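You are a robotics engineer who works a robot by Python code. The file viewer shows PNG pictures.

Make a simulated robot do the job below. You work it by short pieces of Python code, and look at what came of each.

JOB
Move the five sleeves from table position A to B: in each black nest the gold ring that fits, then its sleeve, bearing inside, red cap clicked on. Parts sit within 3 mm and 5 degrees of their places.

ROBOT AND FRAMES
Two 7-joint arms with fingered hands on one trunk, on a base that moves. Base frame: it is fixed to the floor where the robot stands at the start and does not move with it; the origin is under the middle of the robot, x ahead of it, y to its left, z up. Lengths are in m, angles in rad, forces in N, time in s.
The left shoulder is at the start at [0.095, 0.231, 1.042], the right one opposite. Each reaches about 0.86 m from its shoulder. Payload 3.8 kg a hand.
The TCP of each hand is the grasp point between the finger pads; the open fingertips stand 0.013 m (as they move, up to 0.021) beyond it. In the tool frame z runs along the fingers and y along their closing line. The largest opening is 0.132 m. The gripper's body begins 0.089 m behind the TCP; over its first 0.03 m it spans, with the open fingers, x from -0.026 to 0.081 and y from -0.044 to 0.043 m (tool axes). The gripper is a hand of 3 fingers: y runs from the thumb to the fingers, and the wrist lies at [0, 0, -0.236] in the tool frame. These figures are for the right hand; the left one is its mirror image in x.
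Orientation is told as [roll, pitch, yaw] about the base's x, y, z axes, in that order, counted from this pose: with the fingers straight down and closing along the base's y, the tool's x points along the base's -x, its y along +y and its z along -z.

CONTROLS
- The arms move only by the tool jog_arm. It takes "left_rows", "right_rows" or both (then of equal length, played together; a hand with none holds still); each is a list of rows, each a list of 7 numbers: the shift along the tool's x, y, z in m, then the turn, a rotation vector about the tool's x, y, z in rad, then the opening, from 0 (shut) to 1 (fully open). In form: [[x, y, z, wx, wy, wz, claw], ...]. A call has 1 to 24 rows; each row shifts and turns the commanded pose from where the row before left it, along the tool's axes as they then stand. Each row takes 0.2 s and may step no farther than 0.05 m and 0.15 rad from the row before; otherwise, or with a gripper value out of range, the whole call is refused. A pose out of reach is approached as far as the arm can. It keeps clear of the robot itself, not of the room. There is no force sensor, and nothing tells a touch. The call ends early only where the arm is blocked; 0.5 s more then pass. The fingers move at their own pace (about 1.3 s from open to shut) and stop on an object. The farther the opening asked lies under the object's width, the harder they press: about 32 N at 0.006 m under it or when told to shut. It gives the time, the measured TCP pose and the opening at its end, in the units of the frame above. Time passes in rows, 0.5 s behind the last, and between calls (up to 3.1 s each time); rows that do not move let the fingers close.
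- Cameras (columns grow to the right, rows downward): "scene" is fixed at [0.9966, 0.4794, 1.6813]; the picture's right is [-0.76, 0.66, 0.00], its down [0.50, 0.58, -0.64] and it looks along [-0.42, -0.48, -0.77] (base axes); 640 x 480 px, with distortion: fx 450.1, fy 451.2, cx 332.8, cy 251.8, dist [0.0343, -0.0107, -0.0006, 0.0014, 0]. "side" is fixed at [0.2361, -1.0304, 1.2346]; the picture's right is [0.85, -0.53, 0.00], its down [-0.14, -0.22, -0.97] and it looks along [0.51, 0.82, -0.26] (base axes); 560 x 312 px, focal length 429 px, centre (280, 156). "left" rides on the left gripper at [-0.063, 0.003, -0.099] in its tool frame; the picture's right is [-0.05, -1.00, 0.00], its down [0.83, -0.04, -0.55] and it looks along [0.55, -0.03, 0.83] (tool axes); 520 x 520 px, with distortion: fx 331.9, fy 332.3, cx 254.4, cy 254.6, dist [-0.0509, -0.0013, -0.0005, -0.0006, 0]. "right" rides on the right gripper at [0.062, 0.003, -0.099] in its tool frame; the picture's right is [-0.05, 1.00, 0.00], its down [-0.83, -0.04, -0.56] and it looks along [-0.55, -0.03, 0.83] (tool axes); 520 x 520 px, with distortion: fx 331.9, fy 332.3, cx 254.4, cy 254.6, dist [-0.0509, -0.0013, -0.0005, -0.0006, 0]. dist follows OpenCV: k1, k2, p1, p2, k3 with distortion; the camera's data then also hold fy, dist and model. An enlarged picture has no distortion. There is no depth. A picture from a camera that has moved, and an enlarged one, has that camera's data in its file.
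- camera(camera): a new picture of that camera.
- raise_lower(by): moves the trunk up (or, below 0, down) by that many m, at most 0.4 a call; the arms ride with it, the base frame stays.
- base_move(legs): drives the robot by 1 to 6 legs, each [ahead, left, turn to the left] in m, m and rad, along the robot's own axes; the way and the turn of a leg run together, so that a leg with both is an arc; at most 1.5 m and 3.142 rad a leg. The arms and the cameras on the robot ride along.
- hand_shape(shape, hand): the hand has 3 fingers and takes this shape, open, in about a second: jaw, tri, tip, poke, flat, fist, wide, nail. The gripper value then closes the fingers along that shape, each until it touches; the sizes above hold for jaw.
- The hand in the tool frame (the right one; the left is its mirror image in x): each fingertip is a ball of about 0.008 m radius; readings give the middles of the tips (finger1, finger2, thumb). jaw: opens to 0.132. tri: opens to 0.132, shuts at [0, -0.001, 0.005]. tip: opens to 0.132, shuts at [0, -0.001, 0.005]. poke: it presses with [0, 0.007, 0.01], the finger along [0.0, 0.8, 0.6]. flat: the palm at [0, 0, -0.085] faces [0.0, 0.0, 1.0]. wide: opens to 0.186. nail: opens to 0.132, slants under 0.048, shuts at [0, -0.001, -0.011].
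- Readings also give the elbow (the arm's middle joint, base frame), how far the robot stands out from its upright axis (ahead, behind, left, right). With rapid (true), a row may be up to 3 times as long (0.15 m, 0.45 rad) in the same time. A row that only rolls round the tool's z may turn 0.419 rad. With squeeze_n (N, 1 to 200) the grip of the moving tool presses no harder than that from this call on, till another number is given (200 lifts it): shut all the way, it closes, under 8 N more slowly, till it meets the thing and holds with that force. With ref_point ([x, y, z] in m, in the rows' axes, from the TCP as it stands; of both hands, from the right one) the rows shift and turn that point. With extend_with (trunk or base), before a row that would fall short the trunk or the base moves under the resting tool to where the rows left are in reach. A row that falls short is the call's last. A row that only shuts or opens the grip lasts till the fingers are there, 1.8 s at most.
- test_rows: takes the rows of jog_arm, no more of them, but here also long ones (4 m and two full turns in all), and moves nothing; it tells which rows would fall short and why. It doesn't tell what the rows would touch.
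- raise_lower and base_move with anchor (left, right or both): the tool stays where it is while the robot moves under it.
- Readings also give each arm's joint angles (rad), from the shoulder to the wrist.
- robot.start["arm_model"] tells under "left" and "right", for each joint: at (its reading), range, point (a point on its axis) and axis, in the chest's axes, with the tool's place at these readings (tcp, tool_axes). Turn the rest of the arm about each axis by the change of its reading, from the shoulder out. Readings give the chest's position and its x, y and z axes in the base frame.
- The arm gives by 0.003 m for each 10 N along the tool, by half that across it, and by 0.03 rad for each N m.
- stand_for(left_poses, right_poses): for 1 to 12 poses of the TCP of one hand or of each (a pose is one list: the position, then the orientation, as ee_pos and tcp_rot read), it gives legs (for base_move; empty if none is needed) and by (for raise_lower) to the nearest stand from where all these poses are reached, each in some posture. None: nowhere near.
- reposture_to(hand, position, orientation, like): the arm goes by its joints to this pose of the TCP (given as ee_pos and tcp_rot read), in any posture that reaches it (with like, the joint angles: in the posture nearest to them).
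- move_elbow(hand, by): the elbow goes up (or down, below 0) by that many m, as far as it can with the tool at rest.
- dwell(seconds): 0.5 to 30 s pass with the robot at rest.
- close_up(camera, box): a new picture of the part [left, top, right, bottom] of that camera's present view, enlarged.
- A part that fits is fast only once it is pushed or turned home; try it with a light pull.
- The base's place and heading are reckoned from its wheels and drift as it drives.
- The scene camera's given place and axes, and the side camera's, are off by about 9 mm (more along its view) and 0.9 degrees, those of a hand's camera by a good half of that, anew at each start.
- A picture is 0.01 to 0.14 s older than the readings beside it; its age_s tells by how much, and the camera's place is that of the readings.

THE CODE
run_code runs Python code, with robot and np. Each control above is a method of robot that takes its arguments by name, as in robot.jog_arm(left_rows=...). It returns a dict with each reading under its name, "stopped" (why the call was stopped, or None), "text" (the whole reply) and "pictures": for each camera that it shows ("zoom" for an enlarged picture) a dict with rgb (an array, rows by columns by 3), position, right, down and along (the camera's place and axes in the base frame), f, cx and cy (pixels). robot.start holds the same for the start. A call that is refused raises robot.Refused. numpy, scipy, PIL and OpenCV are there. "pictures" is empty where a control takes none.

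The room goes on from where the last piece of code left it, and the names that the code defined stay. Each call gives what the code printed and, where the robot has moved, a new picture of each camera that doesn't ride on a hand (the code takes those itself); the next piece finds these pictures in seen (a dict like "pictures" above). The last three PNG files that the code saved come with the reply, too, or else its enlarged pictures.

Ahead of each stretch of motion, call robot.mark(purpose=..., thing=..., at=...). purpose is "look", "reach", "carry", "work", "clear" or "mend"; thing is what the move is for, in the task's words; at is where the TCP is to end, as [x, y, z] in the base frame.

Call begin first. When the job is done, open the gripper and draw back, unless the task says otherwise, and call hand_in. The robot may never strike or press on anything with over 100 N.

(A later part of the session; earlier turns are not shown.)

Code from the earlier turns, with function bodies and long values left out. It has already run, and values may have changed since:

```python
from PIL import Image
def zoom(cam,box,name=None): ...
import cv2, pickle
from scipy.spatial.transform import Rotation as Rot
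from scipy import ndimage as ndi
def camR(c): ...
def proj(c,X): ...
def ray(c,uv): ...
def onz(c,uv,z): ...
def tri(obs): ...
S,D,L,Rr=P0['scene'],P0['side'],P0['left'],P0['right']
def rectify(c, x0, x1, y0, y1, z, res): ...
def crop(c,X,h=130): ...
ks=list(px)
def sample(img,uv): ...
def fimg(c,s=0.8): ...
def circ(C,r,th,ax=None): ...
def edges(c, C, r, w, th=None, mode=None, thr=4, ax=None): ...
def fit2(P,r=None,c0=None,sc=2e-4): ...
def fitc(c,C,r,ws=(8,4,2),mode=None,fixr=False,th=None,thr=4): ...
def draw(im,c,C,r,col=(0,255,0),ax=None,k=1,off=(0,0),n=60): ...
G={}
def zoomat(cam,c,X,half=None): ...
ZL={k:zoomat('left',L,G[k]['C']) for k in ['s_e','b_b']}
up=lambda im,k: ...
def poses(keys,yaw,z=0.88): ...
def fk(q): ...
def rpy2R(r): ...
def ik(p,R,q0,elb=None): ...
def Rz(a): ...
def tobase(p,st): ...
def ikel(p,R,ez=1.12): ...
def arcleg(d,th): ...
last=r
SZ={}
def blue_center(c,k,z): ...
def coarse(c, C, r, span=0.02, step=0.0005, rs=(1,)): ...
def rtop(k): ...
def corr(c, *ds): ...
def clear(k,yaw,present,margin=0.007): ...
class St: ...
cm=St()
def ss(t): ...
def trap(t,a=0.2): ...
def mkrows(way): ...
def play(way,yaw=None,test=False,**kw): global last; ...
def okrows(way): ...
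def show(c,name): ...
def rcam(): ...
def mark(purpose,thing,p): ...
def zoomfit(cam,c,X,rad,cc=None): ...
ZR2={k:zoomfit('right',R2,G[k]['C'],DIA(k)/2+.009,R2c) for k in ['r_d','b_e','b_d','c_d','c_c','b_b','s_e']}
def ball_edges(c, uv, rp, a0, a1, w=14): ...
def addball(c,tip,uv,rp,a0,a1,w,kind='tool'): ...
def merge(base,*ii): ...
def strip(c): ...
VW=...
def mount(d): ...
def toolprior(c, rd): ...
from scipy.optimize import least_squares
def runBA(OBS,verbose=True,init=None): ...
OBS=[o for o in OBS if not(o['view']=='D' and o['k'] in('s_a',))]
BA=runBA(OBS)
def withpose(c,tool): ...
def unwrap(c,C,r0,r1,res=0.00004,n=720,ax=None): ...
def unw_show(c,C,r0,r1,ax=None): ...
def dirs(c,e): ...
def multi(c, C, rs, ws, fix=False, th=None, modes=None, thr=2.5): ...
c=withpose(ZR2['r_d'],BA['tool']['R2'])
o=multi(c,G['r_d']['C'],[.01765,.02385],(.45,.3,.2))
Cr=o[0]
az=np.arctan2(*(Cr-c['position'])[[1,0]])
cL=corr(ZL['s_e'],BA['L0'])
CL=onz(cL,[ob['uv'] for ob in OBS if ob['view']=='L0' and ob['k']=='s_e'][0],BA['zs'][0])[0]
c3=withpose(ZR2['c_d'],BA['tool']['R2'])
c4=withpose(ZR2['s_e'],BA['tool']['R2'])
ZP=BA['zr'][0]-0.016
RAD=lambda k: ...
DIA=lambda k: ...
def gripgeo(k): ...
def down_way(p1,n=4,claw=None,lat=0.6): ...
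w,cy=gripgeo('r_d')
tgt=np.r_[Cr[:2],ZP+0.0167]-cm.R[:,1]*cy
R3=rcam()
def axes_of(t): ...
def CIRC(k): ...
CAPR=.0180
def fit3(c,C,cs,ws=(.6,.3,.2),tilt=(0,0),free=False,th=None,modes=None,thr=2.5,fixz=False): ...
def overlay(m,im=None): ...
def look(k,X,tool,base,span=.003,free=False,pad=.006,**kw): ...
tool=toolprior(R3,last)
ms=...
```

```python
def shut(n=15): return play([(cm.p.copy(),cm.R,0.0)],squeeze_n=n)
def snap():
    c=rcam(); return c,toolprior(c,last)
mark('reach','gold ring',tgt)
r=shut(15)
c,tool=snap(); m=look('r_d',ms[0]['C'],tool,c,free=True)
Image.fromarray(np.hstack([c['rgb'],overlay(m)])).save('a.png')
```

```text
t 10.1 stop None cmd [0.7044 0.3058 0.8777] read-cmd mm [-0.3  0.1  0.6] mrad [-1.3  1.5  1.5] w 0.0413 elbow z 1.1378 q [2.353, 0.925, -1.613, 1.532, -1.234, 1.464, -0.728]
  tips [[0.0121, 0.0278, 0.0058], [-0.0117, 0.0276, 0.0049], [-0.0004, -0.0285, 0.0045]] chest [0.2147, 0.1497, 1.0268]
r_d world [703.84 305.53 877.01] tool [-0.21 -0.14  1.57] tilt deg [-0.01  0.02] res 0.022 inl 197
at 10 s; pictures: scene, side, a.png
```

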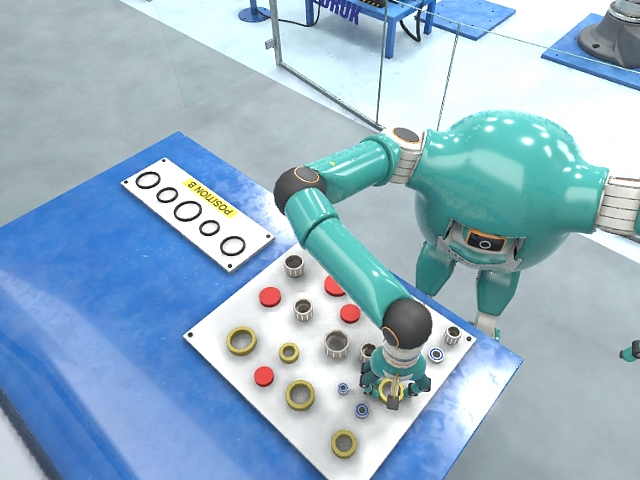

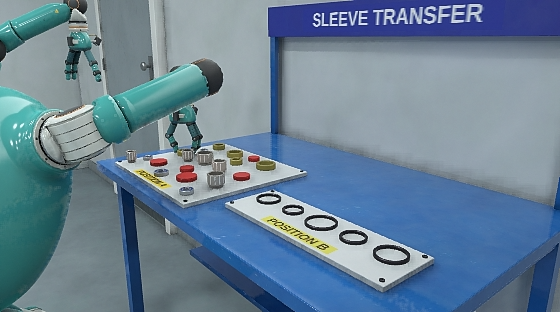

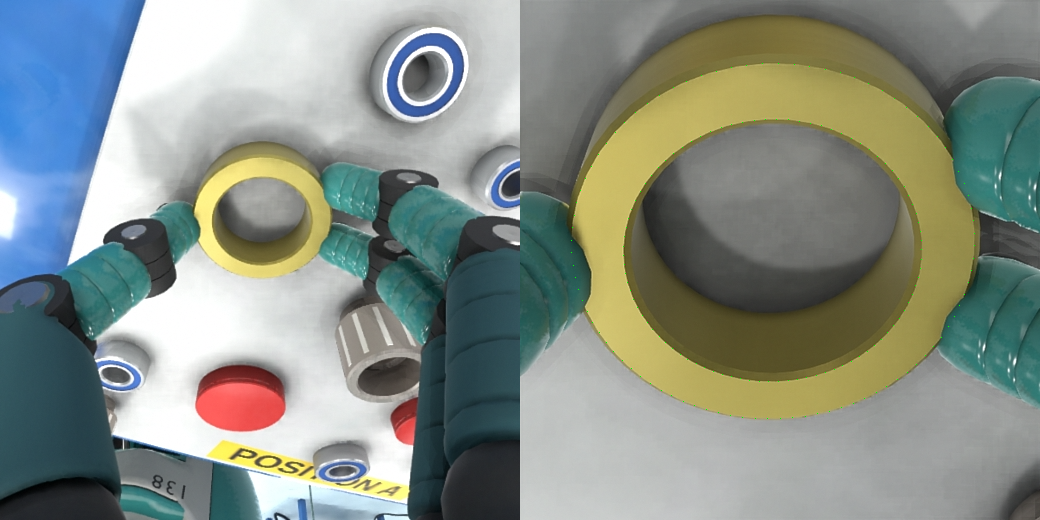

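```python
def fly_way(p1,yaw1,zs=0.945,claw=None,h0=1.7,h1=1.3,nu=3.2,nd=3.2,a=0.25,cstart=1.0,pre=()):
    p0=np.array(pre[-1][0]) if pre else cm.p.copy(); c0=pre[-1][2] if pre else cm.claw
    c1=c0 if claw is None else claw; zs=max(zs,p0[2],p1[2])
    tiltR=cm.R@rpy2R([0,0,cm.yaw]).T
    for N in range(6,25-len(pre)):
        way=list(pre)
        for i in range(1,N+1):
            s=float(trap((i-h0)/(N-h0-h1),a))
            z=p0[2]+(zs-p0[2])*ss(i/nu)+(p1[2]-zs)*ss((i-(N-nd))/nd)
            tl=Rot.from_rotvec(Rot.from_matrix(tiltR).as_rotvec()*(1-s)).as_matrix()
            way.append((np.r_[p0[:2]+(p1[:2]-p0[:2])*s,z],tl@rpy2R([0,0,cm.yaw+(yaw1-cm.yaw)*s]),float(c0+(c1-c0)*ss((i-cstart)/5))))
        if okrows(way) and N>=nu+nd: return way
    raise RuntimeError('too long')
YB=np.radians(-262.7)
gripT=m['T'].copy()
p1=np.r_[G['n_1']['C'][:2],0.915]
way=fly_way(p1,YB); print(len(way)); t=play(way,test=True); print(t)
if t.startswith('every row'):
    mark('carry','gold ring',np.r_[p1[:2],0.882])
    r=play(way,YB)
    c,tool=snap(); VW['R4']=(strip(c),last); R4=c
    m=look('r_d',tool[0]+tool[1]@gripT,tool,c,free=True)
    zn=withpose(zoomfit('right',c,G['n_1']['C'],.04,withpose(c,tool)),tool)
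    Image.fromarray(np.hstack([c['rgb'],overlay(m),zn['rgb']])).save('a.png')
```

```text
23
every row is in reach
right fingertips at the last pose, as now bent (base frame): [[0.706, -0.213, 0.911], [0.703, -0.189, 0.911], [0.761, -0.194, 0.912]]
t 15.1 stop None cmd [ 0.7336 -0.1966  0.915 ] read-cmd mm [-1.1 -0.5 -0.8] mrad [-2.9  6.7  0.8] w 0.0413 elbow z 1.0864 q [2.436, 2.25, -1.693, 1.855, -1.374, 1.778, 0.461]
  tips [[0.0121, 0.0278, 0.0058], [-0.0117, 0.0276, 0.0049], [-0.0004, -0.0285, 0.0045]] chest [0.2166, 0.1506, 1.0243]
r_d world [ 732.81 -197.21  912.73] tool [-0.06 -0.15  1.63] tilt deg [-0.05  0.17] res 0.020 inl 186
at 15 s; pictures: scene, side, a.png
```

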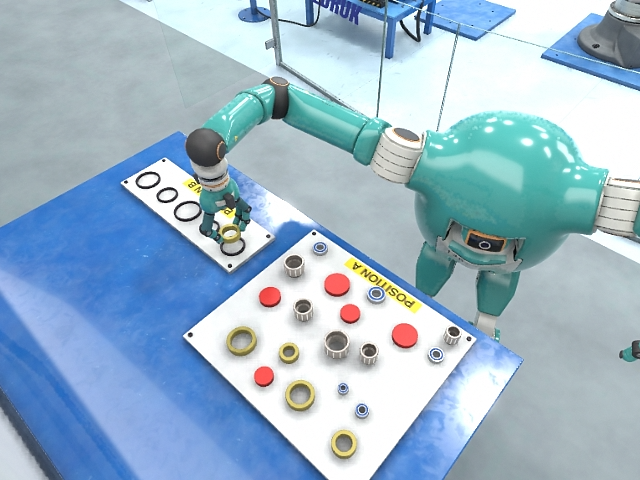

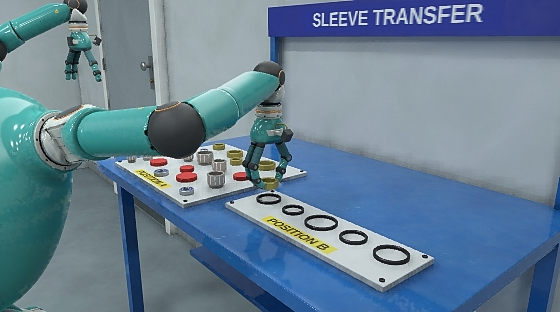

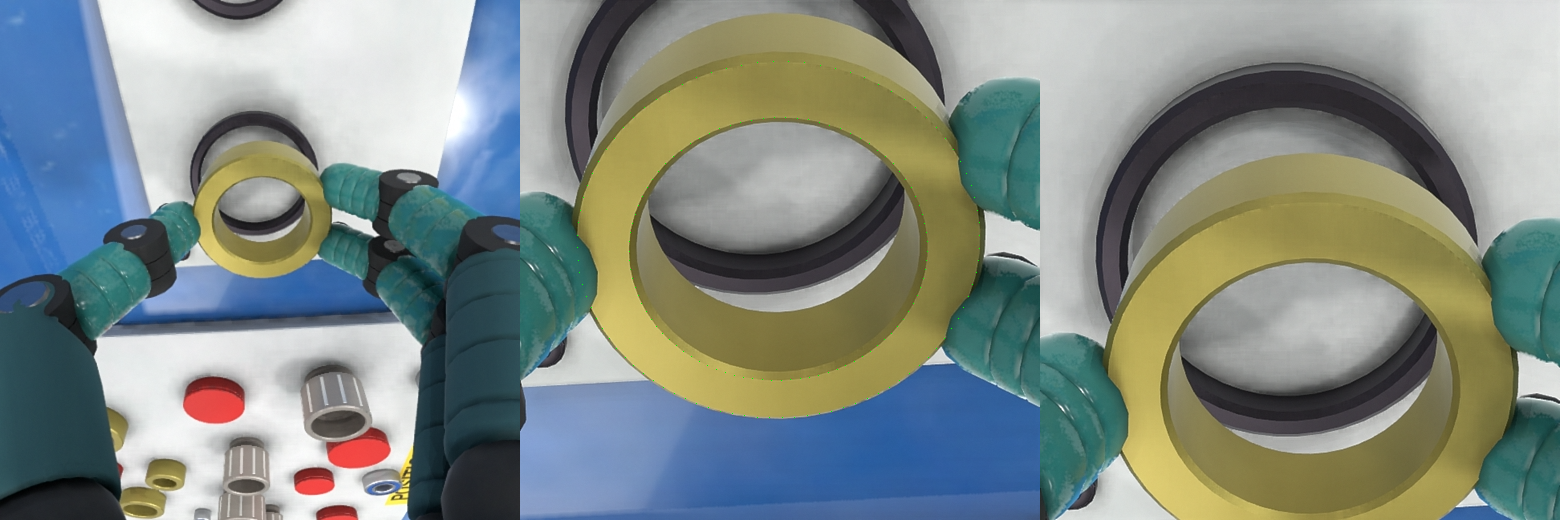

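```python
mh=m; tool4=tool
def bright(c,g=0.5):
    o=dict(c); o.pop('_f',None); o['rgb']=(255*(c['rgb']/255.)**g).astype(np.uint8); return o
ms=[]
for k in ('s_a','s_b','c_b','r_b','r_a','c_c','b_b','c_e'):
    try: ms.append(look(k,G[k]['C'],tool,c,span=.004,ws=(.8,.4,.3))); print('   d',np.round((ms[-1]['C']-G[k]['C'])*1000,2))
    except Exception as ex: print(k,ex)
Image.fromarray(np.vstack([np.hstack([overlay(m) for m in ms[:4]]),np.hstack([overlay(m) for m in ms[4:8]])])).save('b.png')
znb=bright(zn)
Image.fromarray(up(znb['rgb'],2)).save('a.png')
Image.fromarray(unw_show(znb,G['n_1']['C'],0.019,0.035)).save('c.png')
```

```text
s_a world [667.37 -38.09 897.35] tool [-166.29   44.27   16.75] tilt deg [0. 0.] res 0.016 inl 192
   d [ 1.28  2.72 -0.02]
s_b world [724.03  67.92 897.16] tool [-264.16  -25.51   16.31] tilt deg [0. 0.] res 0.036 inl 174
   d [ 1.52  3.48 -0.2 ]
c_b world [753.85 -13.63 872.96] tool [-179.53  -44.75   40.66] tilt deg [0. 0.] res 0.031 inl 99
   d [ 1.57  3.09 -0.38]
r_b world [803.34 121.89 876.91] tool [-307.58 -111.19   36.02] tilt deg [0. 0.] res 0.023 inl 156
   d [ 2.02  3.93 -0.38]
r_a world [859.68  35.83 877.73] tool [-215.   -156.03   35.24] tilt deg [0. 0.] res 0.018 inl 33
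   d [1.81 1.83 0.45]
c_c world [653.34 114.74 879.  ] tool [-319.72   38.5    34.63] tilt deg [0. 0.] res 0.107 inl 37
   d [  5.01 -13.79   5.66]
b_b world [574.32 133.32 873.22] tool [-348.29  114.45   40.71] tilt deg [0. 0.] res 0.043 inl 89
   d [ 0.56  3.   -0.51]
c_e world [865.87 121.58 873.11] tool [-299.26 -173.18   39.54] tilt deg [0. 0.] res 0.213 inl 4
   d [-0.79 -3.08 -0.23]
at 15 s; pictures: a.png, c.png
```

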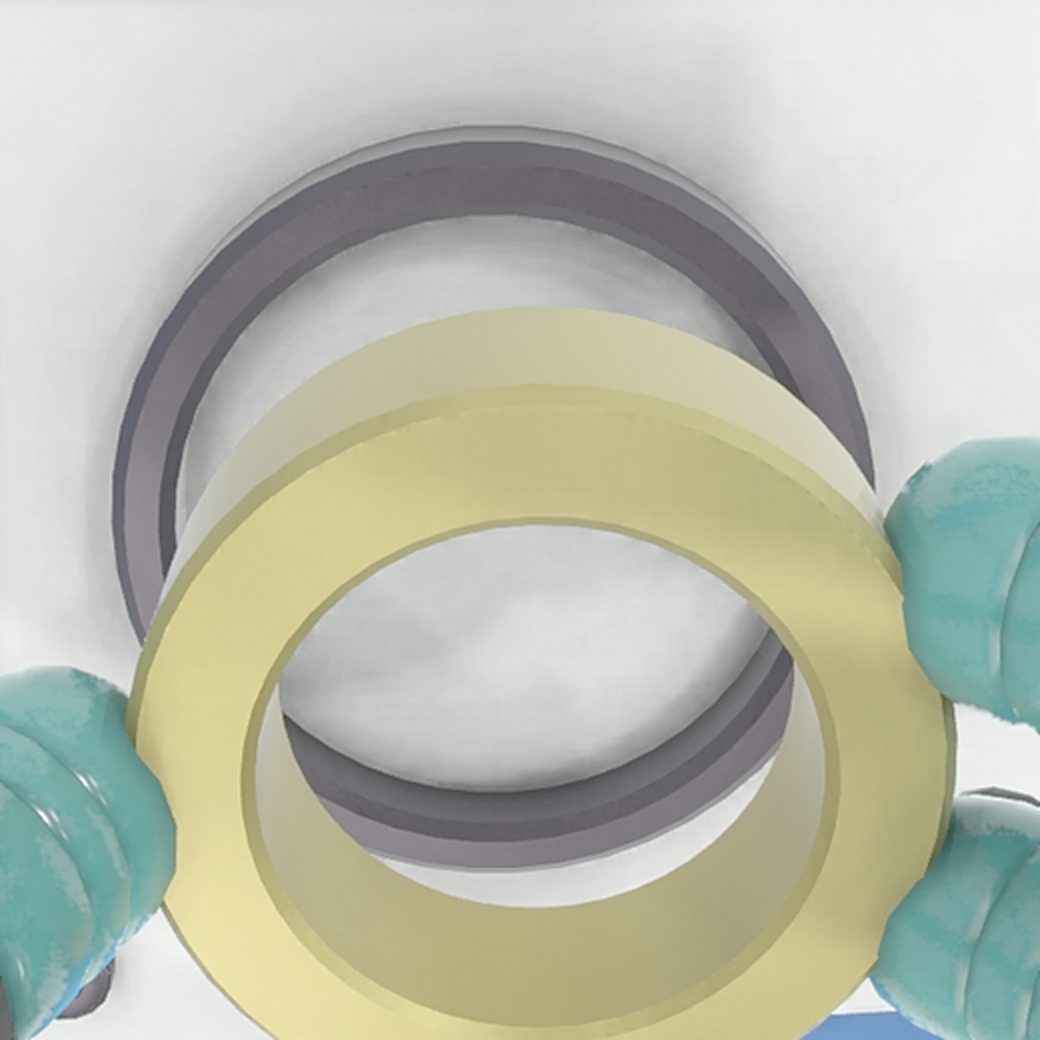

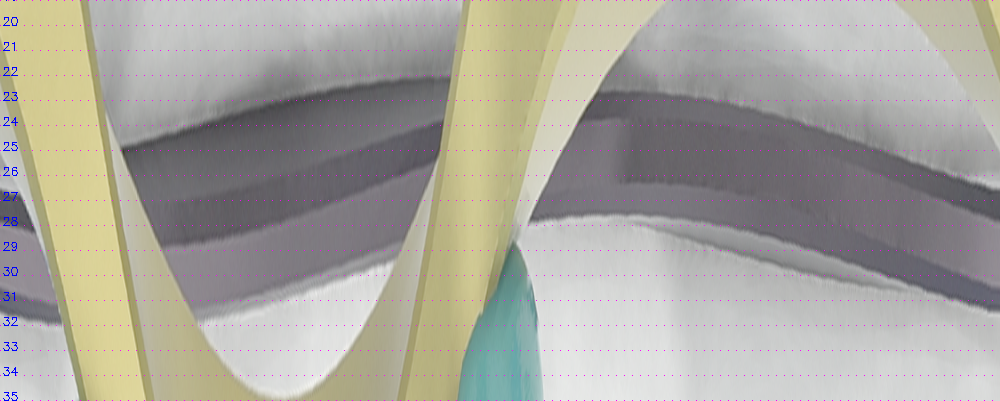

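```python
def nestmask(c):
    im=c['rgb'].astype(int); bad=((im[...,0]-im[...,2])>12)|((im[...,1]-im[...,0])>15)
    return ndi.binary_dilation(bad,iterations=4)
def edges_m(c,*a,**k):
    e=_edges(c,*a,**k)
    if 'bad' in c and len(e): e=e[~c['bad'][np.clip(np.round(e[:,1]).astype(int),0,c['bad'].shape[0]-1),np.clip(np.round(e[:,0]).astype(int),0,c['bad'].shape[1]-1)]]
    return e
if '_edges' not in globals(): _edges=edges
edges=edges_m
znb['bad']=nestmask(zn)
C0=G['n_1']['C']+np.r_[.0023*np.cos(.63),.0023*np.sin(.63),-.0002]
Image.fromarray(unw_show(znb,C0,0.019,0.035)).save('c.png')
def fitfree(c,C,cs,ws,thr=1.0,th=None):
    C=np.array(C,float); rs=[r for r,_ in cs]; pxmm=c['f']/((C-c['position'])@camR(c)[2])/1000
    for w in ws:
        P=[onz(c,edges(c,C+[0,0,dz],r,max(w*pxmm,1.5),th[i] if th else np.linspace(0,6.283,240),None,thr),C[2]+dz) for i,(r,(_,dz)) in enumerate(zip(rs,cs))]
        f=lambda x:np.concatenate([np.linalg.norm(p[:,:2]-x[:2],axis=1)-x[2+i] for i,p in enumerate(P)])*1000
        o=least_squares(f,np.r_[C[:2],rs],loss='cauchy',f_scale=.04,x_scale=1e-3); C[:2]=o.x[:2]; rs=list(o.x[2:])
    print(np.round(C*1000,2),np.round(np.array(rs)*1000,2),'res',np.median(abs(o.fun)).round(3),[len(p) for p in P]); return C,rs
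Cn,rs=fitfree(znb,C0,[(.0262,0),(.0289,0)],(.5,.3,.2))
for dz in (-.0008,-.001,-.0012):
    fitfree(znb,Cn,[(.0252,dz)],(.4,.3,.2)); fitfree(znb,Cn,[(.0299,dz)],(.4,.3,.2))
```

```text
[ 735.29 -194.55  867.42] [26.33 28.97] res 0.031 [164, 142]
[ 735.3  -194.7   867.42] [25.08] res 0.033 [171]
[ 735.29 -194.72  867.42] [30.07] res 0.026 [167]
[ 735.3  -194.62  867.42] [25.12] res 0.006 [171]
[ 735.29 -194.64  867.42] [30.1] res 0.032 [168]
[ 735.29 -194.54  867.42] [25.15] res 0.029 [171]
[ 735.28 -194.57  867.42] [30.15] res 0.028 [168]
at 15 s; pictures: c.png
```

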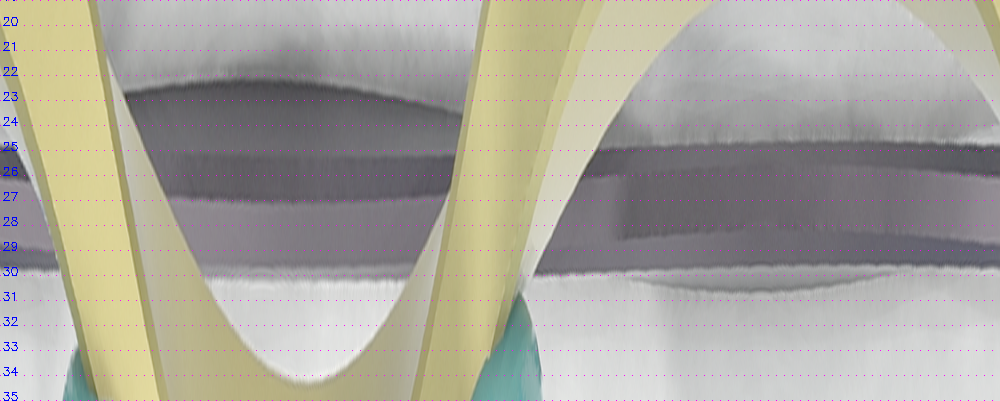

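```python
_CIRC=CIRC
def CIRC(k):
    if k[0]=='n':
        i=SZ[k]*.0025; return [(.02015+i,-.0012),(.02134+i,0),(.02396+i,0),(.02515+i,-.0012)]
    return _CIRC(k)
def looknest(k,X,tool,base,span=.003,fixz=False):
    cb=withpose(base,tool); z=withpose(zoomfit('right',base,X,RAD(k)+.005,cb),tool)
    c=bright(z); c['bad']=nestmask(z); cs=CIRC(k)
    c2=dict(c); C=coarse_m(c2,X,cs,span)
    m=fit3(c,C,cs,ws=(.45,.3,.2),thr=1.0,th=np.linspace(0,6.283,200),fixz=fixz); m['k']=k; m['T']=tool[1].T@(m['C']-tool[0])
    print(k,'world',np.round(m['C']*1000,2),'res %.3f inl %d'%(m['res'],m['inl'])); return m
def coarse_m(c,C,cs,span,th=None):
    im=fimg(c,1.0); g=np.sqrt((cv2.Sobel(im,cv2.CV_32F,1,0)**2+cv2.Sobel(im,cv2.CV_32F,0,1)**2).sum(2))/8
    g=np.minimum(g,6)
    if 'bad' in c: g[c['bad']]=1.0
    th=np.linspace(0,2*np.pi,60,endpoint=False) if th is None else th
    dx=np.arange(-span,span+1e-9,max(span/20,.0001)); DX,DY=np.meshgrid(dx,dx); sc=0
    for r,dz in cs:
        P=circ(np.array(C)+[0,0,dz],r,th)[None]+np.c_[DX.ravel(),DY.ravel(),0*DX.ravel()][:,None]
        sc=sc+sample(g[...,None],proj(c,P.reshape(-1,3)).reshape(-1,len(th),2))[...,0].mean(1)
    i=sc.argmax(); return np.array(C)+[DX.ravel()[i],DY.ravel()[i],0]
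G['n_1']['C']=Cn.copy()
d=Cn+[0,0,.0175]-mh['C']; print(d)
mark('carry','gold ring',tool4[0]+d-[0,0,.004])
r=play(down_way(cm.p+d,4))
c,tool=snap(); VW['R5']=(strip(c),last)
mh=look('r_d',tool[0]+tool[1]@gripT,tool,c,free=True)
mn=looknest('n_1',mh['C']-[0,0,.0175],tool,c,span=.0015)
print('offset',np.round((mn['C']-mh['C'])*1000,2))
mn2=looknest('n_1',mh['C']-[0,0,.0175],tool,c,span=.0015,fixz=True)
print('offset',np.round((mn2['C']-mh['C'])*1000,2))
Image.fromarray(np.hstack([overlay(mh),overlay(mn)])).save('a.png')
Image.fromarray(up(zoomat('side',corr(D,BA['D']),Cn+[0,0,.01])['rgb'],2)).save('b.png')
```

```text
[ 0.0025  0.0027 -0.0278]
t 16.2 stop None cmd [ 0.7361 -0.194   0.8872] read-cmd mm [-1.   0.5  0.6] mrad [-2.9  6.7  2.8] w 0.0413 elbow z 1.0878 q [2.396, 2.25, -1.749, 1.88, -1.386, 1.684, 0.466]
  tips [[0.0121, 0.0278, 0.0058], [-0.0117, 0.0276, 0.0049], [-0.0004, -0.0285, 0.0045]] chest [0.2165, 0.1505, 1.0243]
r_d world [ 734.6  -193.49  885.99] tool [-0.04 -0.16  1.6 ] tilt deg [-0.21  0.13] res 0.017 inl 184
n_1 world [ 734.6  -194.73  868.38] res 0.028 inl 315
offset [  0.    -1.24 -17.61]
n_1 world [ 734.6  -194.75  868.49] res 0.029 inl 319
offset [ -0.    -1.26 -17.5 ]
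at 16 s; pictures: scene, side, a.png, b.png
```

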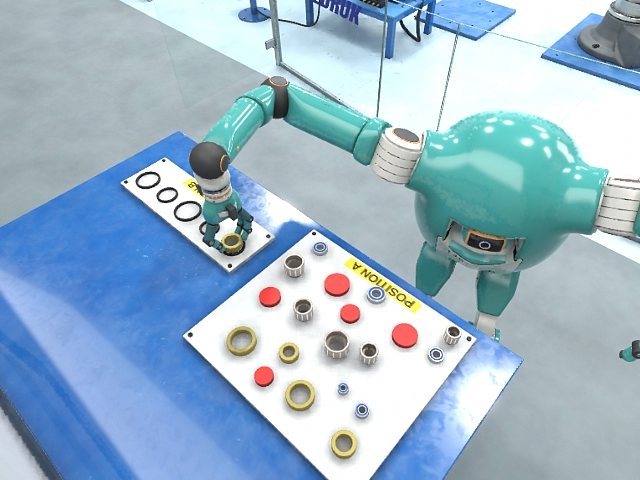

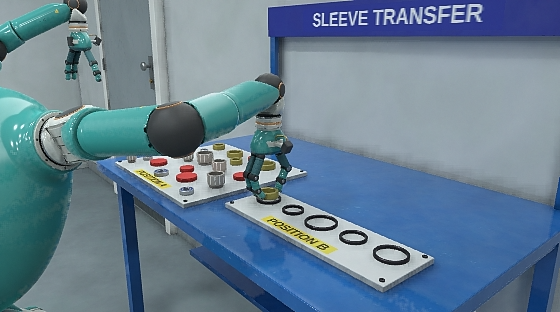

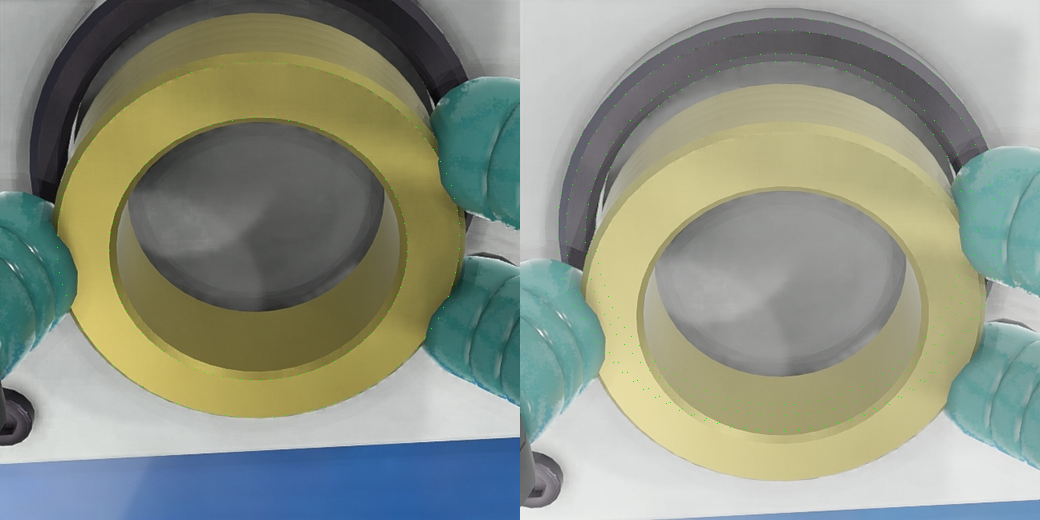

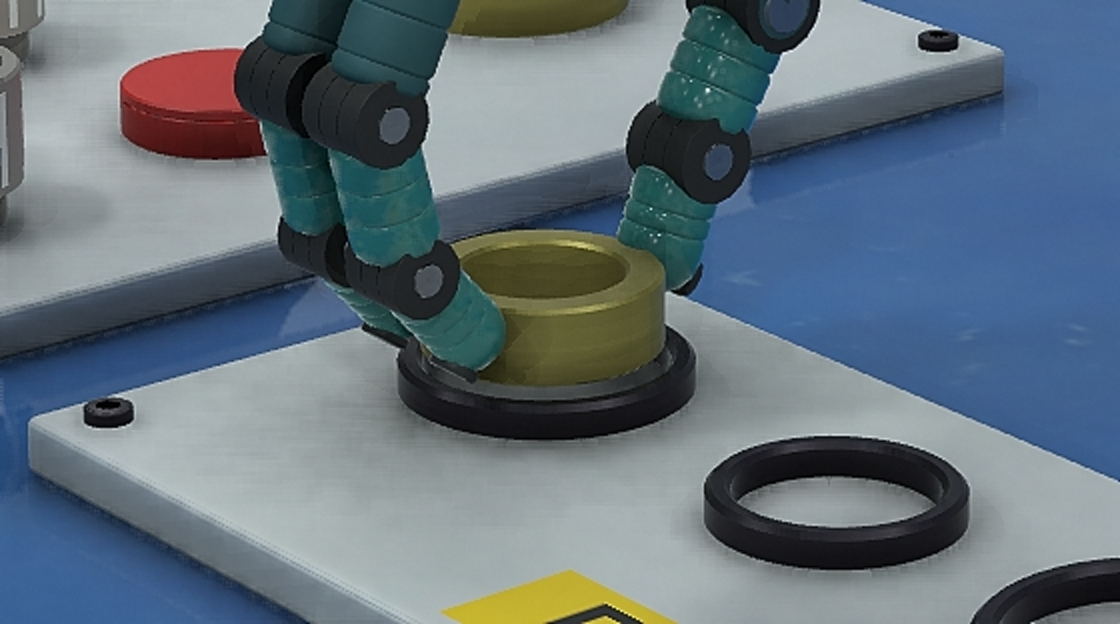

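```python
d=np.r_[(mn['C']-mh['C'])[:2],-0.0014]
r=play(down_way(cm.p+d,2,lat=0.5))
c,tool=snap()
mh=look('r_d',tool[0]+tool[1]@gripT,tool,c,free=True)
mn=looknest('n_1',mh['C']-[0,0,.0162],tool,c,span=.0015)
print('offset',np.round((mn['C']-mh['C'])*1000,2))
Image.fromarray(np.hstack([overlay(mh),overlay(mn)])).save('a.png')
```

```text
t 17.1 stop None cmd [ 0.7361 -0.1952  0.8858] read-cmd mm [-1.3  0.2  0.2] mrad [-2.6  4.7  2.8] w 0.0412 elbow z 1.0878 q [2.395, 2.253, -1.751, 1.88, -1.386, 1.681, 0.461]
  tips [[0.0121, 0.0278, 0.0058], [-0.0117, 0.0276, 0.0049], [-0.0004, -0.0285, 0.0045]] chest [0.2165, 0.1505, 1.0243]
r_d world [ 734.82 -195.28  884.71] tool [-0.04 -0.16  1.6 ] tilt deg [-0.2   0.13] res 0.020 inl 183
n_1 world [ 734.85 -195.08  868.02] res 0.029 inl 287
offset [  0.03   0.2  -16.69]
at 17 s; pictures: scene, side, a.png
```

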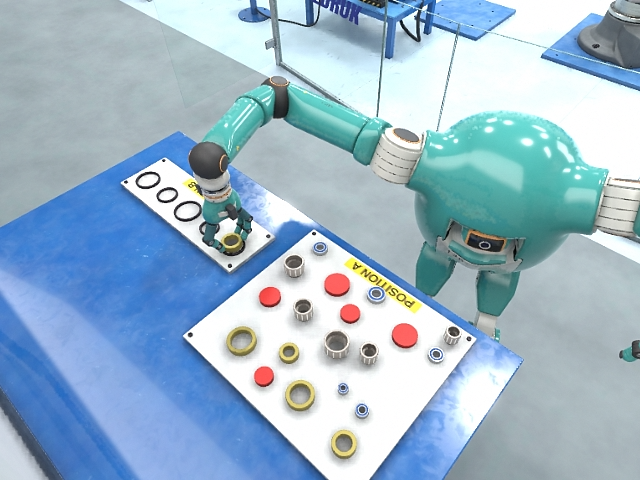

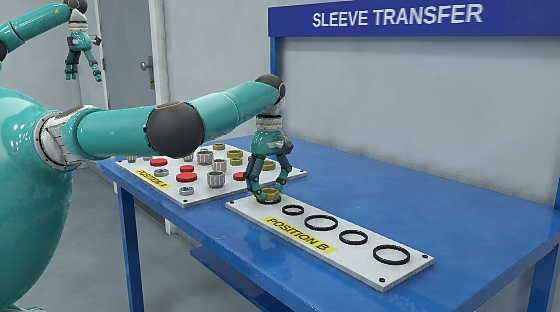

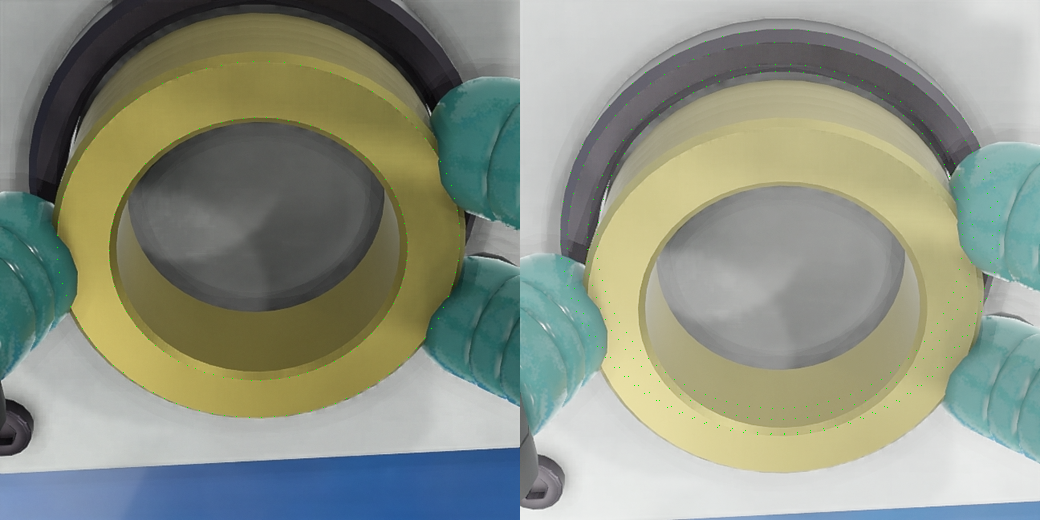

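```python
d=np.r_[0,0.0001,-0.0037]
mark('carry','gold ring',tool[0]+d)
r=play(down_way(cm.p+d,2))
c,tool=snap()
mh=look('r_d',tool[0]+tool[1]@gripT,tool,c,free=True)
mn=looknest('n_1',mh['C']-[0,0,.013],tool,c,span=.0015)
off=(mn['C']-mh['C'])*1000; print('offset',np.round(off,2))
ims=[overlay(mn)]
if abs(mh['T']-gripT).max()<.0006 and off[2]>-13.8:
    mark('clear','gold ring',tool[0])
    r=play([(cm.p.copy(),cm.R,0.058/.132)])
    c,tool=snap()
    mh=look('r_d',mn['C']+[0,0,.010],tool,c,free=True)
    mn=looknest('n_1',mh['C']-[0,0,.010],tool,c,span=.0015)
    print('offset',np.round((mn['C']-mh['C'])*1000,2)); ims.append(overlay(mn))
Image.fromarray(np.hstack(ims)).save('a.png')
```

```text
t 17.7 stop None cmd [ 0.7361 -0.1951  0.8821] read-cmd mm [-1.2  1.4  2.3] mrad [-2.6  4.7  2.8] w 0.0412 elbow z 1.0877 q [2.388, 2.255, -1.756, 1.885, -1.388, 1.669, 0.463]
  tips [[0.0121, 0.0278, 0.0058], [-0.0117, 0.0276, 0.0049], [-0.0004, -0.0285, 0.0045]] chest [0.2165, 0.1505, 1.0244]
r_d world [ 734.92 -194.38  881.85] tool [ 0.02 -0.22  1.58] tilt deg [-0.27  0.18] res 0.022 inl 184
n_1 world [ 735.18 -194.45  868.34] res 0.028 inl 268
offset [  0.26  -0.07 -13.5 ]
t 18.9 stop None cmd [ 0.7361 -0.1951  0.8821] read-cmd mm [-0.6  0.9  0.8] mrad [-2.6  4.7  2.8] w 0.0571 elbow z 1.0877 q [2.388, 2.255, -1.758, 1.885, -1.389, 1.667, 0.463]
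  tips [[0.0123, 0.0363, 0.005], [-0.0114, 0.037, 0.0049], [0.0003, -0.0385, 0.0038]] chest [0.2164, 0.1506, 1.0243]
r_d world [ 735.59 -194.67  877.03] tool [ 0.06 -0.54  4.67] tilt deg [ 0.   -0.06] res 0.019 inl 192
n_1 world [ 735.58 -194.8   867.39] res 0.029 inl 367
offset [-0.01 -0.12 -9.65]
at 19 s; pictures: scene, side, a.png
```

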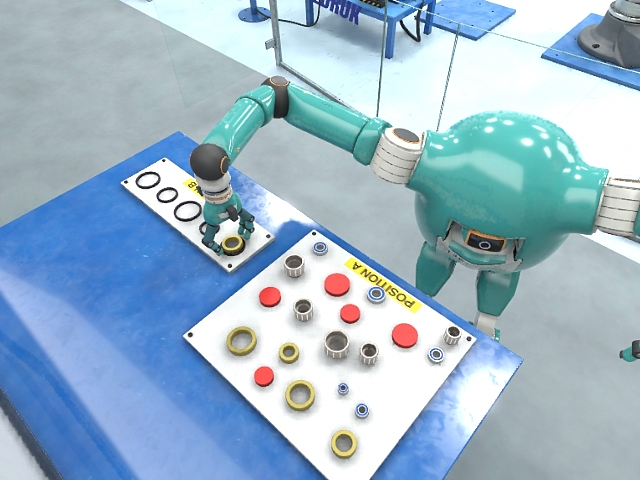

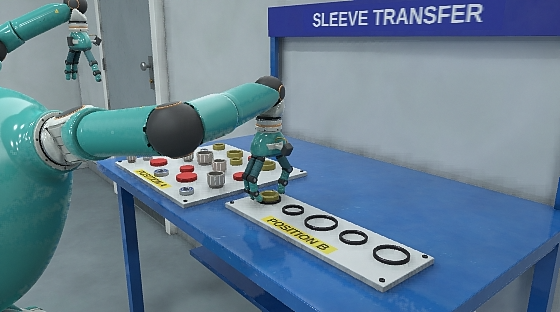

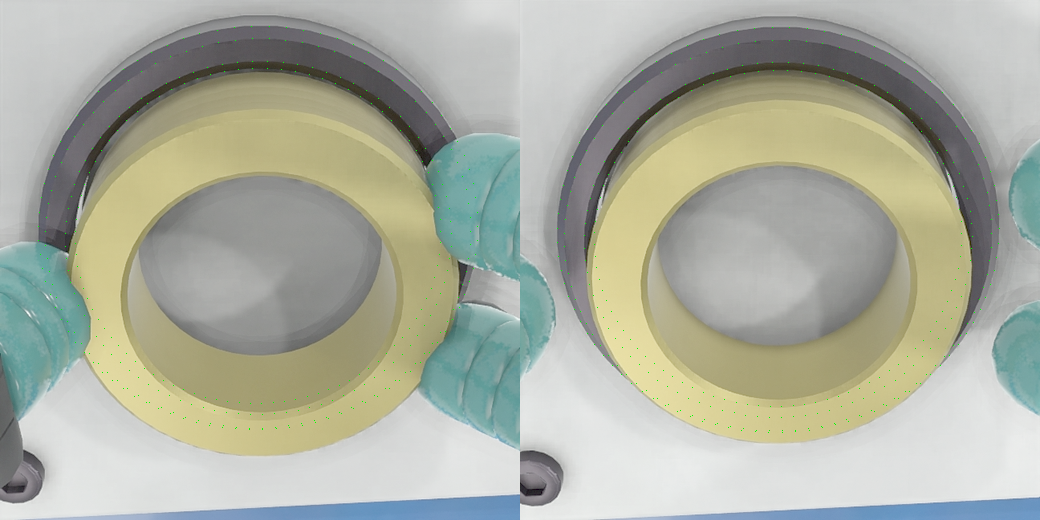

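```python
NAME={'r':'gold ring','s':'sleeve','b':'bearing','c':'red cap','n':'nest'}
HT={'r':.016,'s':.036,'b':.012,'c':.012}
XC={}   # places in the frame of the commanded pose
def keep(m,tool): XC[m['k']]=cm.p+tool[1]@m['T']; return XC[m['k']]
keep(mh,tool); keep(mn,tool); print(XC)
nview=[10]
def record(c,mm):
    nview[0]+=1; v='R%d'%nview[0]; VW[v]=(strip(c),last)
    for m_ in mm:
        if m_['res']<.04 and m_['inl']>80: OBS.append(dict(view=v,k=m_['k'],c=strip(m_['c']),uv=proj(m_['c'],m_['C'])[0],s=.0001))
for m_ in ms:
    if m_['k'] in('s_a','s_b','c_b','r_b','b_b'): OBS.append(dict(view='R4',k=m_['k'],c=strip(m_['c']),uv=proj(m_['c'],m_['C'])[0],s=.00012))
OBS.append(dict(view='R4',k='n_1',c=strip(zn),uv=proj(zn,Cn)[0],s=.0001))
OBS=[o for o in OBS if not(o['view']=='R2' and o['k'] in('c_d','c_c','s_e'))]
for o in OBS:
    if o['view'] in('S','R0','R1','D') and o['k'][0]!='b': o['s']=.0004
BA=runBA(OBS,init=BA)
for k in ks: G[k]['C']=np.r_[BA[k],BA['z'+k[0]]]
print(G['s_b'],G['n_1'])
GZ={'r':.0012,'s':-.004,'b':.0026,'c':.0024}   # TCP height over the part's top at the grasp
def reach(k,yaw,above=.012,margin=.007,zs=.945,corr_=(0.0005,0.0005,-0.0004),pre=()):
    p=G[k]['C']+np.array(corr_)+[0,0,GZ[k[0]]]
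    way=fly_way(p+[0,0,above],yaw,zs=zs,claw=(DIA(k)+2*margin-.002)/.132,cstart=2,pre=pre); t=play(way,test=True)
    if not t.startswith('every row'): print(t); return None
    mark('reach',NAME[k[0]],p); play(way,yaw)
    c,tool=snap(); m=look(k,G[k]['C'],tool,c,span=.004); print('  map err',np.round((m['C']-G[k]['C'])*1000,2),'cmd-frame err',np.round((keep(m,tool)-G[k]['C'])*1000,2))
    Image.fromarray(np.hstack([c['rgb'],overlay(m)])).save('a.png'); return m,c,tool
m,c,tool=reach('s_b',YB,above=.02)
```

```text
{'r_d': array([ 0.7366, -0.1951,  0.8774]), 'n_1': array([ 0.7366, -0.1953,  0.8678])}
S [ 0.0065  0.0091 -0.0115 -0.0001 -0.011  -0.005 ] +- [0.0016 0.0015 0.0017 0.0014 0.0016 0.0014]
D [ 0.0097 -0.0003  0.0243 -0.0038 -0.0083 -0.0116] +- [0.0023 0.003  0.0034 0.002  0.0018 0.0024]
L0 [-0.0051 -0.0046 -0.0011  0.0035 -0.0043 -0.0023] +- [0.0029 0.0026 0.0025 0.0091 0.0079 0.0052]
M [-0.0055 -0.0024 -0.0028 -0.0113 -0.0049  0.0031] +- [0.0004 0.0002 0.0008 0.0008 0.0011 0.0013]
R0 [ 0.     -0.0001 -0.0002 -0.0004 -0.0002  0.0001] +- [0.0006 0.0006 0.0004 0.0009 0.0008 0.001 ]
R1 [-0.0002  0.      0.0003 -0.0005  0.0002  0.0006] +- [0.0005 0.0005 0.0004 0.0009 0.0008 0.0007]
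R2 [ 0.0004  0.0001  0.0002 -0.0004 -0.0003 -0.0003] +- [0.0005 0.0005 0.0004 0.0009 0.0009 0.0008]
R4 [-0.0003 -0.0002 -0.0002  0.0002  0.0005 -0.0002] +- [0.0006 0.0005 0.0004 0.0008 0.0009 0.0008]
base0 [ 0.004  -0.001   0.0087] +- [0.0009 0.0011 0.0014]
rb [0.0084] +- [0.0002]
zb [0.8745] +- [0.0007]
zs [0.8982] +- [0.0007]
zc [0.8742] +- [0.0007]
zr [0.8781] +- [0.0007]
zn [0.8684] +- [0.0008]
r_d [0.7047 0.3045] +- [0.0005 0.0005]
n_1 [ 0.735  -0.1953] +- [0.0006 0.0006]
n_5 [ 0.7835 -0.5437] +- [0.0011 0.0014]
rms 0.27028015149530427 []
balls mm [[-0.3 -0.1 -0.  -0.1 -0.2 -0.2  0.1  0.3  0.4  0.4]
 [-0.7 -0.4  0.5  0.3  0.2  0.1 -0.  -0.6 -0.7 -0.8]
 [-1.2 -0.3 -0.1 -0.   0.3  0.2 -0.2  0.  -0.1  0.1]
 [-0.1  0.2  0.1  0.1  0.  -0.1 -0.3 -0.4 -0.4 -0.6]
 [ 0.1  0.4  0.4  0.5  0.6  0.6  0.7  0.6  0.7  0.4]
 [-0.3  0.   0.   0.1  0.1  0.2  0.1  0.2  0.4  0.1]
 [-0.6 -0.1 -0.2 -0.2  0.1  0.   0.3  0.4  0.5  0.9]
 [-1.2 -0.9 -0.7 -0.6 -0.2 -0.   0.2  0.2  0.3  0.3]]
{'C': array([0.7232, 0.0653, 0.8982]), 'r': np.float64(0.019965654924012647)} {'C': array([ 0.735 , -0.1953,  0.8684]), 'r': np.float64(0.02972062192658929)}
t 21.5 stop None cmd [0.7237 0.0658 0.9138] read-cmd mm [-1.5  0.4 -0.1] mrad [-1.2  1.9  0.8] w 0.0537 elbow z 1.139 q [2.417, 1.646, -1.646, 1.981, -1.225, 1.578, 1.164]
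  tips [[0.0126, 0.0347, 0.0049], [-0.012, 0.0354, 0.0053], [0.0001, -0.0353, 0.0045]] chest [0.2165, 0.1506, 1.0242]
s_b world [723.69  65.56 897.38] tool [ 0.6  -1.68 16.37] tilt deg [0. 0.] res 0.015 inl 204
  map err [ 0.45  0.28 -0.84] cmd-frame err [ 2.22  0.07 -0.78]
at 22 s; pictures: scene, side, a.png
```

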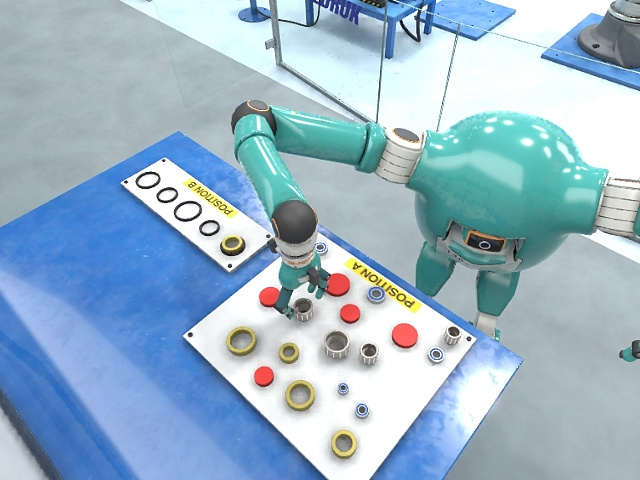

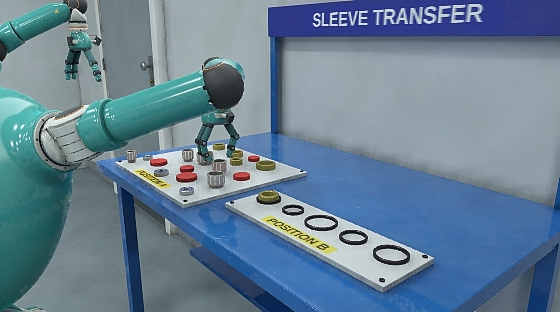

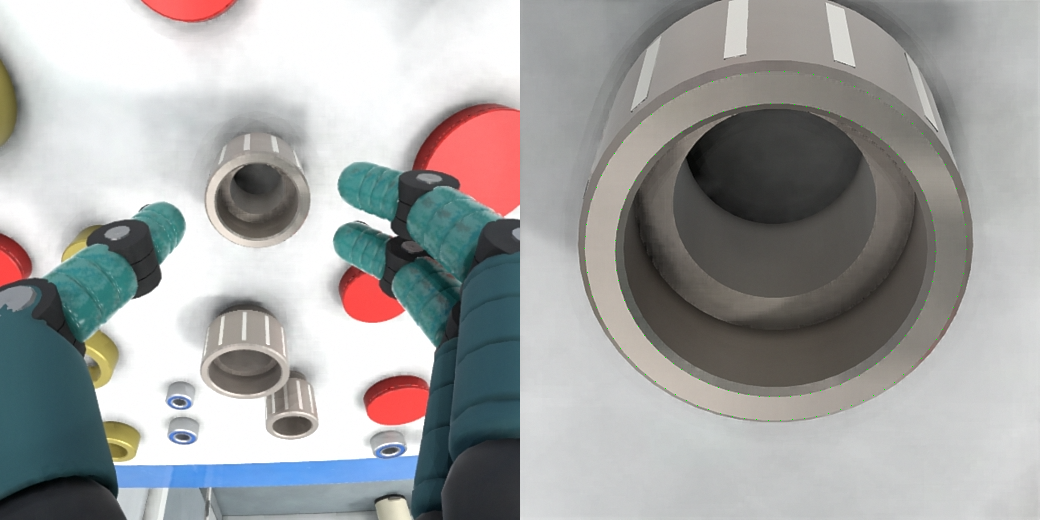

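```python
cz=m['c']; az=np.arctan2(*(m['C']-cz['position'])[[1,0]])
for h in (.011,.012,.013,.014):
    e=edges(cz,m['C']-[0,0,h],.01585,7,az+np.linspace(-.8,.8,40),thr=.5); P=onz(cz,e,m['C'][2]-h); print(h,len(e),np.median(np.linalg.norm((P-m['C'])[:,:2],axis=1))*1000)
fitfree(cz,m['C'],[(.01585,-.0008)],(.4,.3,.2)); fitfree(cz,m['C'],[(.0206,-.0008)],(.4,.3,.2))
record(c,[m])
for t in 'bscrn': BA['z'+t]=BA['z'+t]-.0008
for k in ks: G[k]['C'][2]=BA['z'+k[0]][0]
def grasp(m,tool,n=15,rows=3,gz=None):
    k=m['k']; gz=GZ[k[0]] if gz is None else gz
    d=tool[1]@(m['T']-np.array([0,0,gz]))
    mark('reach',NAME[k[0]],tool[0]+d)
    way=down_way(cm.p+d,rows); way.append((way[-1][0],cm.R,way[-1][2])); way.append((way[-1][0],cm.R,0.0))
    play(way,squeeze_n=n)
    c,tool=snap(); g=look(k,tool[0]+tool[1]@[0,0,gz],tool,c,free=True,span=.002)
    Image.fromarray(np.hstack([c['rgb'],overlay(g)])).save('a.png'); return g
g=grasp(m,tool)
```

```text
0.011 7 15.054290176776291
0.012 30 15.348416236175336
0.013 38 15.850000000000007
0.014 40 16.31623741087654
[723.7   65.55 897.38] [15.86] res 0.017 [228]
[723.7   65.56 897.38] [20.58] res 0.016 [238]
t 23.7 stop None cmd [0.7255 0.0653 0.8934] read-cmd mm [-0.4  1.   1.5] mrad [-1.2  1.9  0.8] w 0.0339 elbow z 1.132 q [2.374, 1.648, -1.658, 1.993, -1.257, 1.531, 1.161]
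  tips [[0.0114, 0.0247, 0.0054], [-0.0119, 0.0246, 0.0045], [-0.0002, -0.0252, 0.0043]] chest [0.2166, 0.1506, 1.0242]
s_b world [723.86  66.69 897.8 ] tool [-0.47  0.96 -3.73] tilt deg [-0.15 -0.42] res 0.017 inl 202
at 24 s; pictures: scene, side, a.png
```

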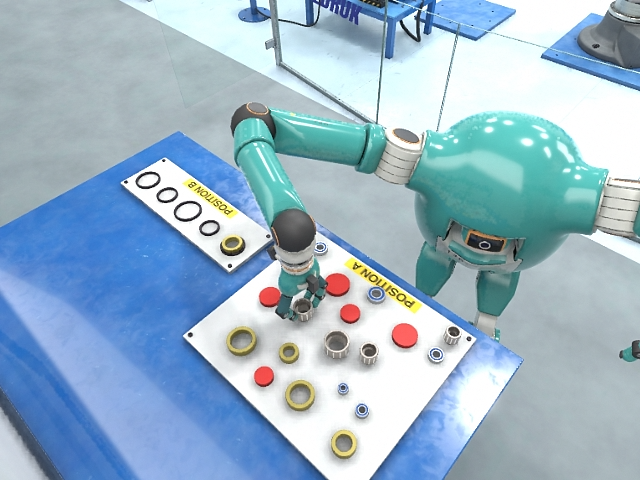

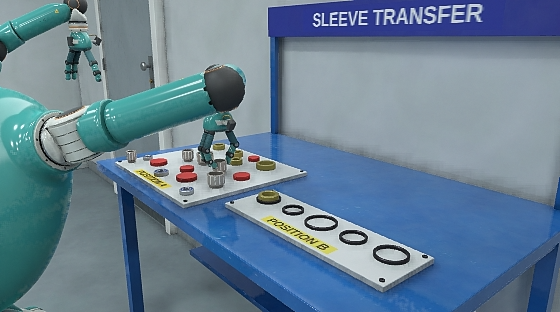

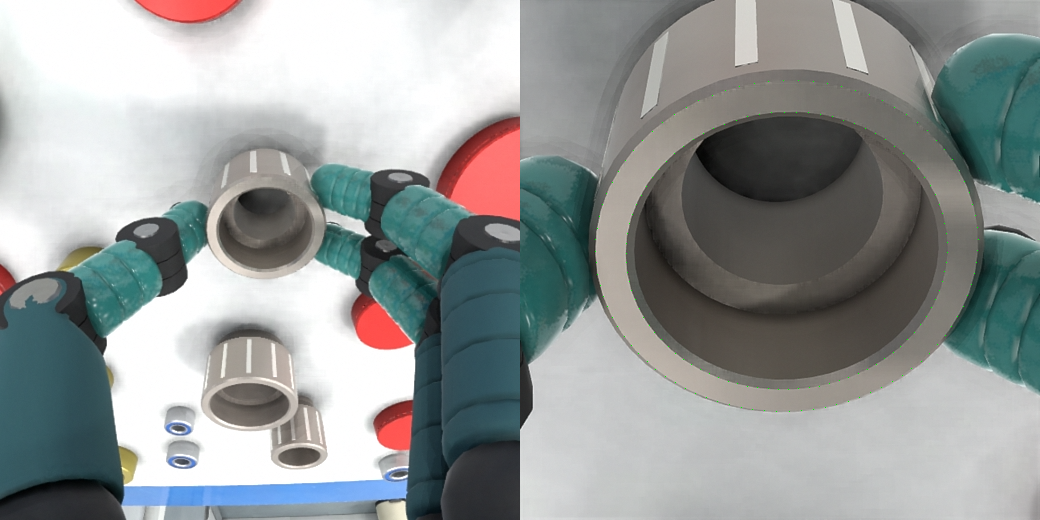

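```python
def hullmask(c,items,grow=5):
    M=np.zeros(c['rgb'].shape[:2],np.uint8); th=np.linspace(0,6.283,60)
    for grp in items:
        P=np.concatenate([circ(C,r,th,ax) for C,r,ax in grp]); uv=proj(c,P).astype(np.float32)
        cv2.fillConvexPoly(M,np.round(cv2.convexHull(uv)).astype(np.int32),1)
    return ndi.binary_dilation(M>0,iterations=grow)
def body(g):
    k=g['k']; a=axes_of(g['tilt']); R=RAD(k); h={'s':.026}.get(k[0],HT[k[0]])
    out=[[(g['C'],R,a),(g['C']-a[2]*h,R,a)]]
    if k[0]=='s': out.append([(g['C']-a[2]*h,R-.004,a),(g['C']-a[2]*.036,R-.004,a)])
    return out
def greenmask(c):
    im=c['rgb'].astype(int); return ndi.binary_dilation(ndi.binary_opening((im[...,1]-im[...,0])>18,iterations=1),iterations=5)
def TCIRC(k):
    i=SZ[k]*.0025
    if k[0]=='r': return [(.01186+i,-.0008),(.01266+i,0),(.01879+i,0),(.01959+i,-.0008)]
    if k[0]=='s': return [(.01086+i,-.0008),(.01165+i,0),(.0148+i,0),(.01559+i,-.0008)]
    return CIRC(k)
def looktarget(k,X,tool,base,held=None,span=.0025,fixz=False,zc=None,extra=()):
    z=zc or withpose(zoomfit('right',base,X,RAD(k)+.005,withpose(base,tool)),tool)
    c=bright(z) if k[0]=='n' else dict(z)
    bad=greenmask(z)
    if k[0]=='n': bad|=nestmask(z)
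    items=(body(held) if held else [])+list(extra)
    if items: bad|=hullmask(z,items)
    c['bad']=bad; cs=TCIRC(k); C=coarse_m(c,X,cs,span) if span else X
    m=fit3(c,C,cs,ws=(.35,.25,.2),thr=1.0,th=np.linspace(0,6.283,200),fixz=fixz); m['k']=k; m['T']=tool[1].T@(m['C']-tool[0]); m['z']=z
    print(k,'world',np.round(m['C']*1000,2),'res %.3f inl %d'%(m['res'],m['inl'])); return m
def bottom(g): return g['C']-axes_of(g['tilt'])[2]*HT[g['k'][0]]
def carry(g,tk,gap=.004,yaw=None,zs=.945,tool=None):
    yaw=YB if yaw is None else yaw; k=g['k']
    R1=rpy2R([0,0,yaw]); Tb=g['T']+[0,0,HT[k[0]]]
    p1=XC[tk]+[0,0,gap]-R1@Tb
    way=fly_way(p1,yaw,zs=zs); t=play(way,test=True)
    if not t.startswith('every row'): print(t); return None
    mark('carry',NAME[k[0]],p1-[0,0,gap+{'r':.003,'s':.0095,'b':.002,'c':.009}[k[0]]]); play(way,yaw); return True
def both(g,tk,span=.0025,**kw):
    c,tool=snap(); h=look(g['k'],tool[0]+tool[1]@g['T'],tool,c,free=True,span=.0015)
    t=looktarget(tk,tool[0]+XC[tk]-cm.p,tool,c,held=h,span=span,**kw)
    print('  target - bottom mm',np.round((t['C']-bottom(h))*1000,2)); keep(t,tool)
    Image.fromarray(np.hstack([c['rgb'],overlay(h),overlay(t)])).save('a.png'); return h,t,c,tool
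carry(g,'r_d',zs=.955)
h,t,c,tool=both(g,'r_d')
mn=looktarget('n_1',t['C']-[0,0,.00965],tool,c,held=h,span=.001); print(np.round((mn['C']-t['C'])*1000,2))
Image.fromarray(np.hstack([overlay(t),overlay(mn)])).save('b.png')
```

```text
t 26.4 stop None cmd [ 0.7377 -0.1955  0.9137] read-cmd mm [-1.5  0.6  0. ] mrad [-1.2  1.9  2.8] w 0.033 elbow z 1.0913 q [2.405, 2.238, -1.681, 1.847, -1.365, 1.758, 0.459]
  tips [[0.0114, 0.0247, 0.0054], [-0.0119, 0.0246, 0.0045], [-0.0002, -0.0252, 0.0043]] chest [0.2156, 0.1508, 1.0252]
s_b world [ 735.51 -195.07  917.33] tool [-0.43  0.76 -3.74] tilt deg [ 0.3  -0.62] res 0.019 inl 203
r_d world [ 735.23 -196.17  878.3 ] res 0.061 inl 98
  target - bottom mm [-0.67 -1.29 -3.04]
n_1 world [ 735.18 -195.    867.53] res 0.030 inl 323
[ -0.05   1.17 -10.76]
at 26 s; pictures: scene, side, a.png, b.png
```

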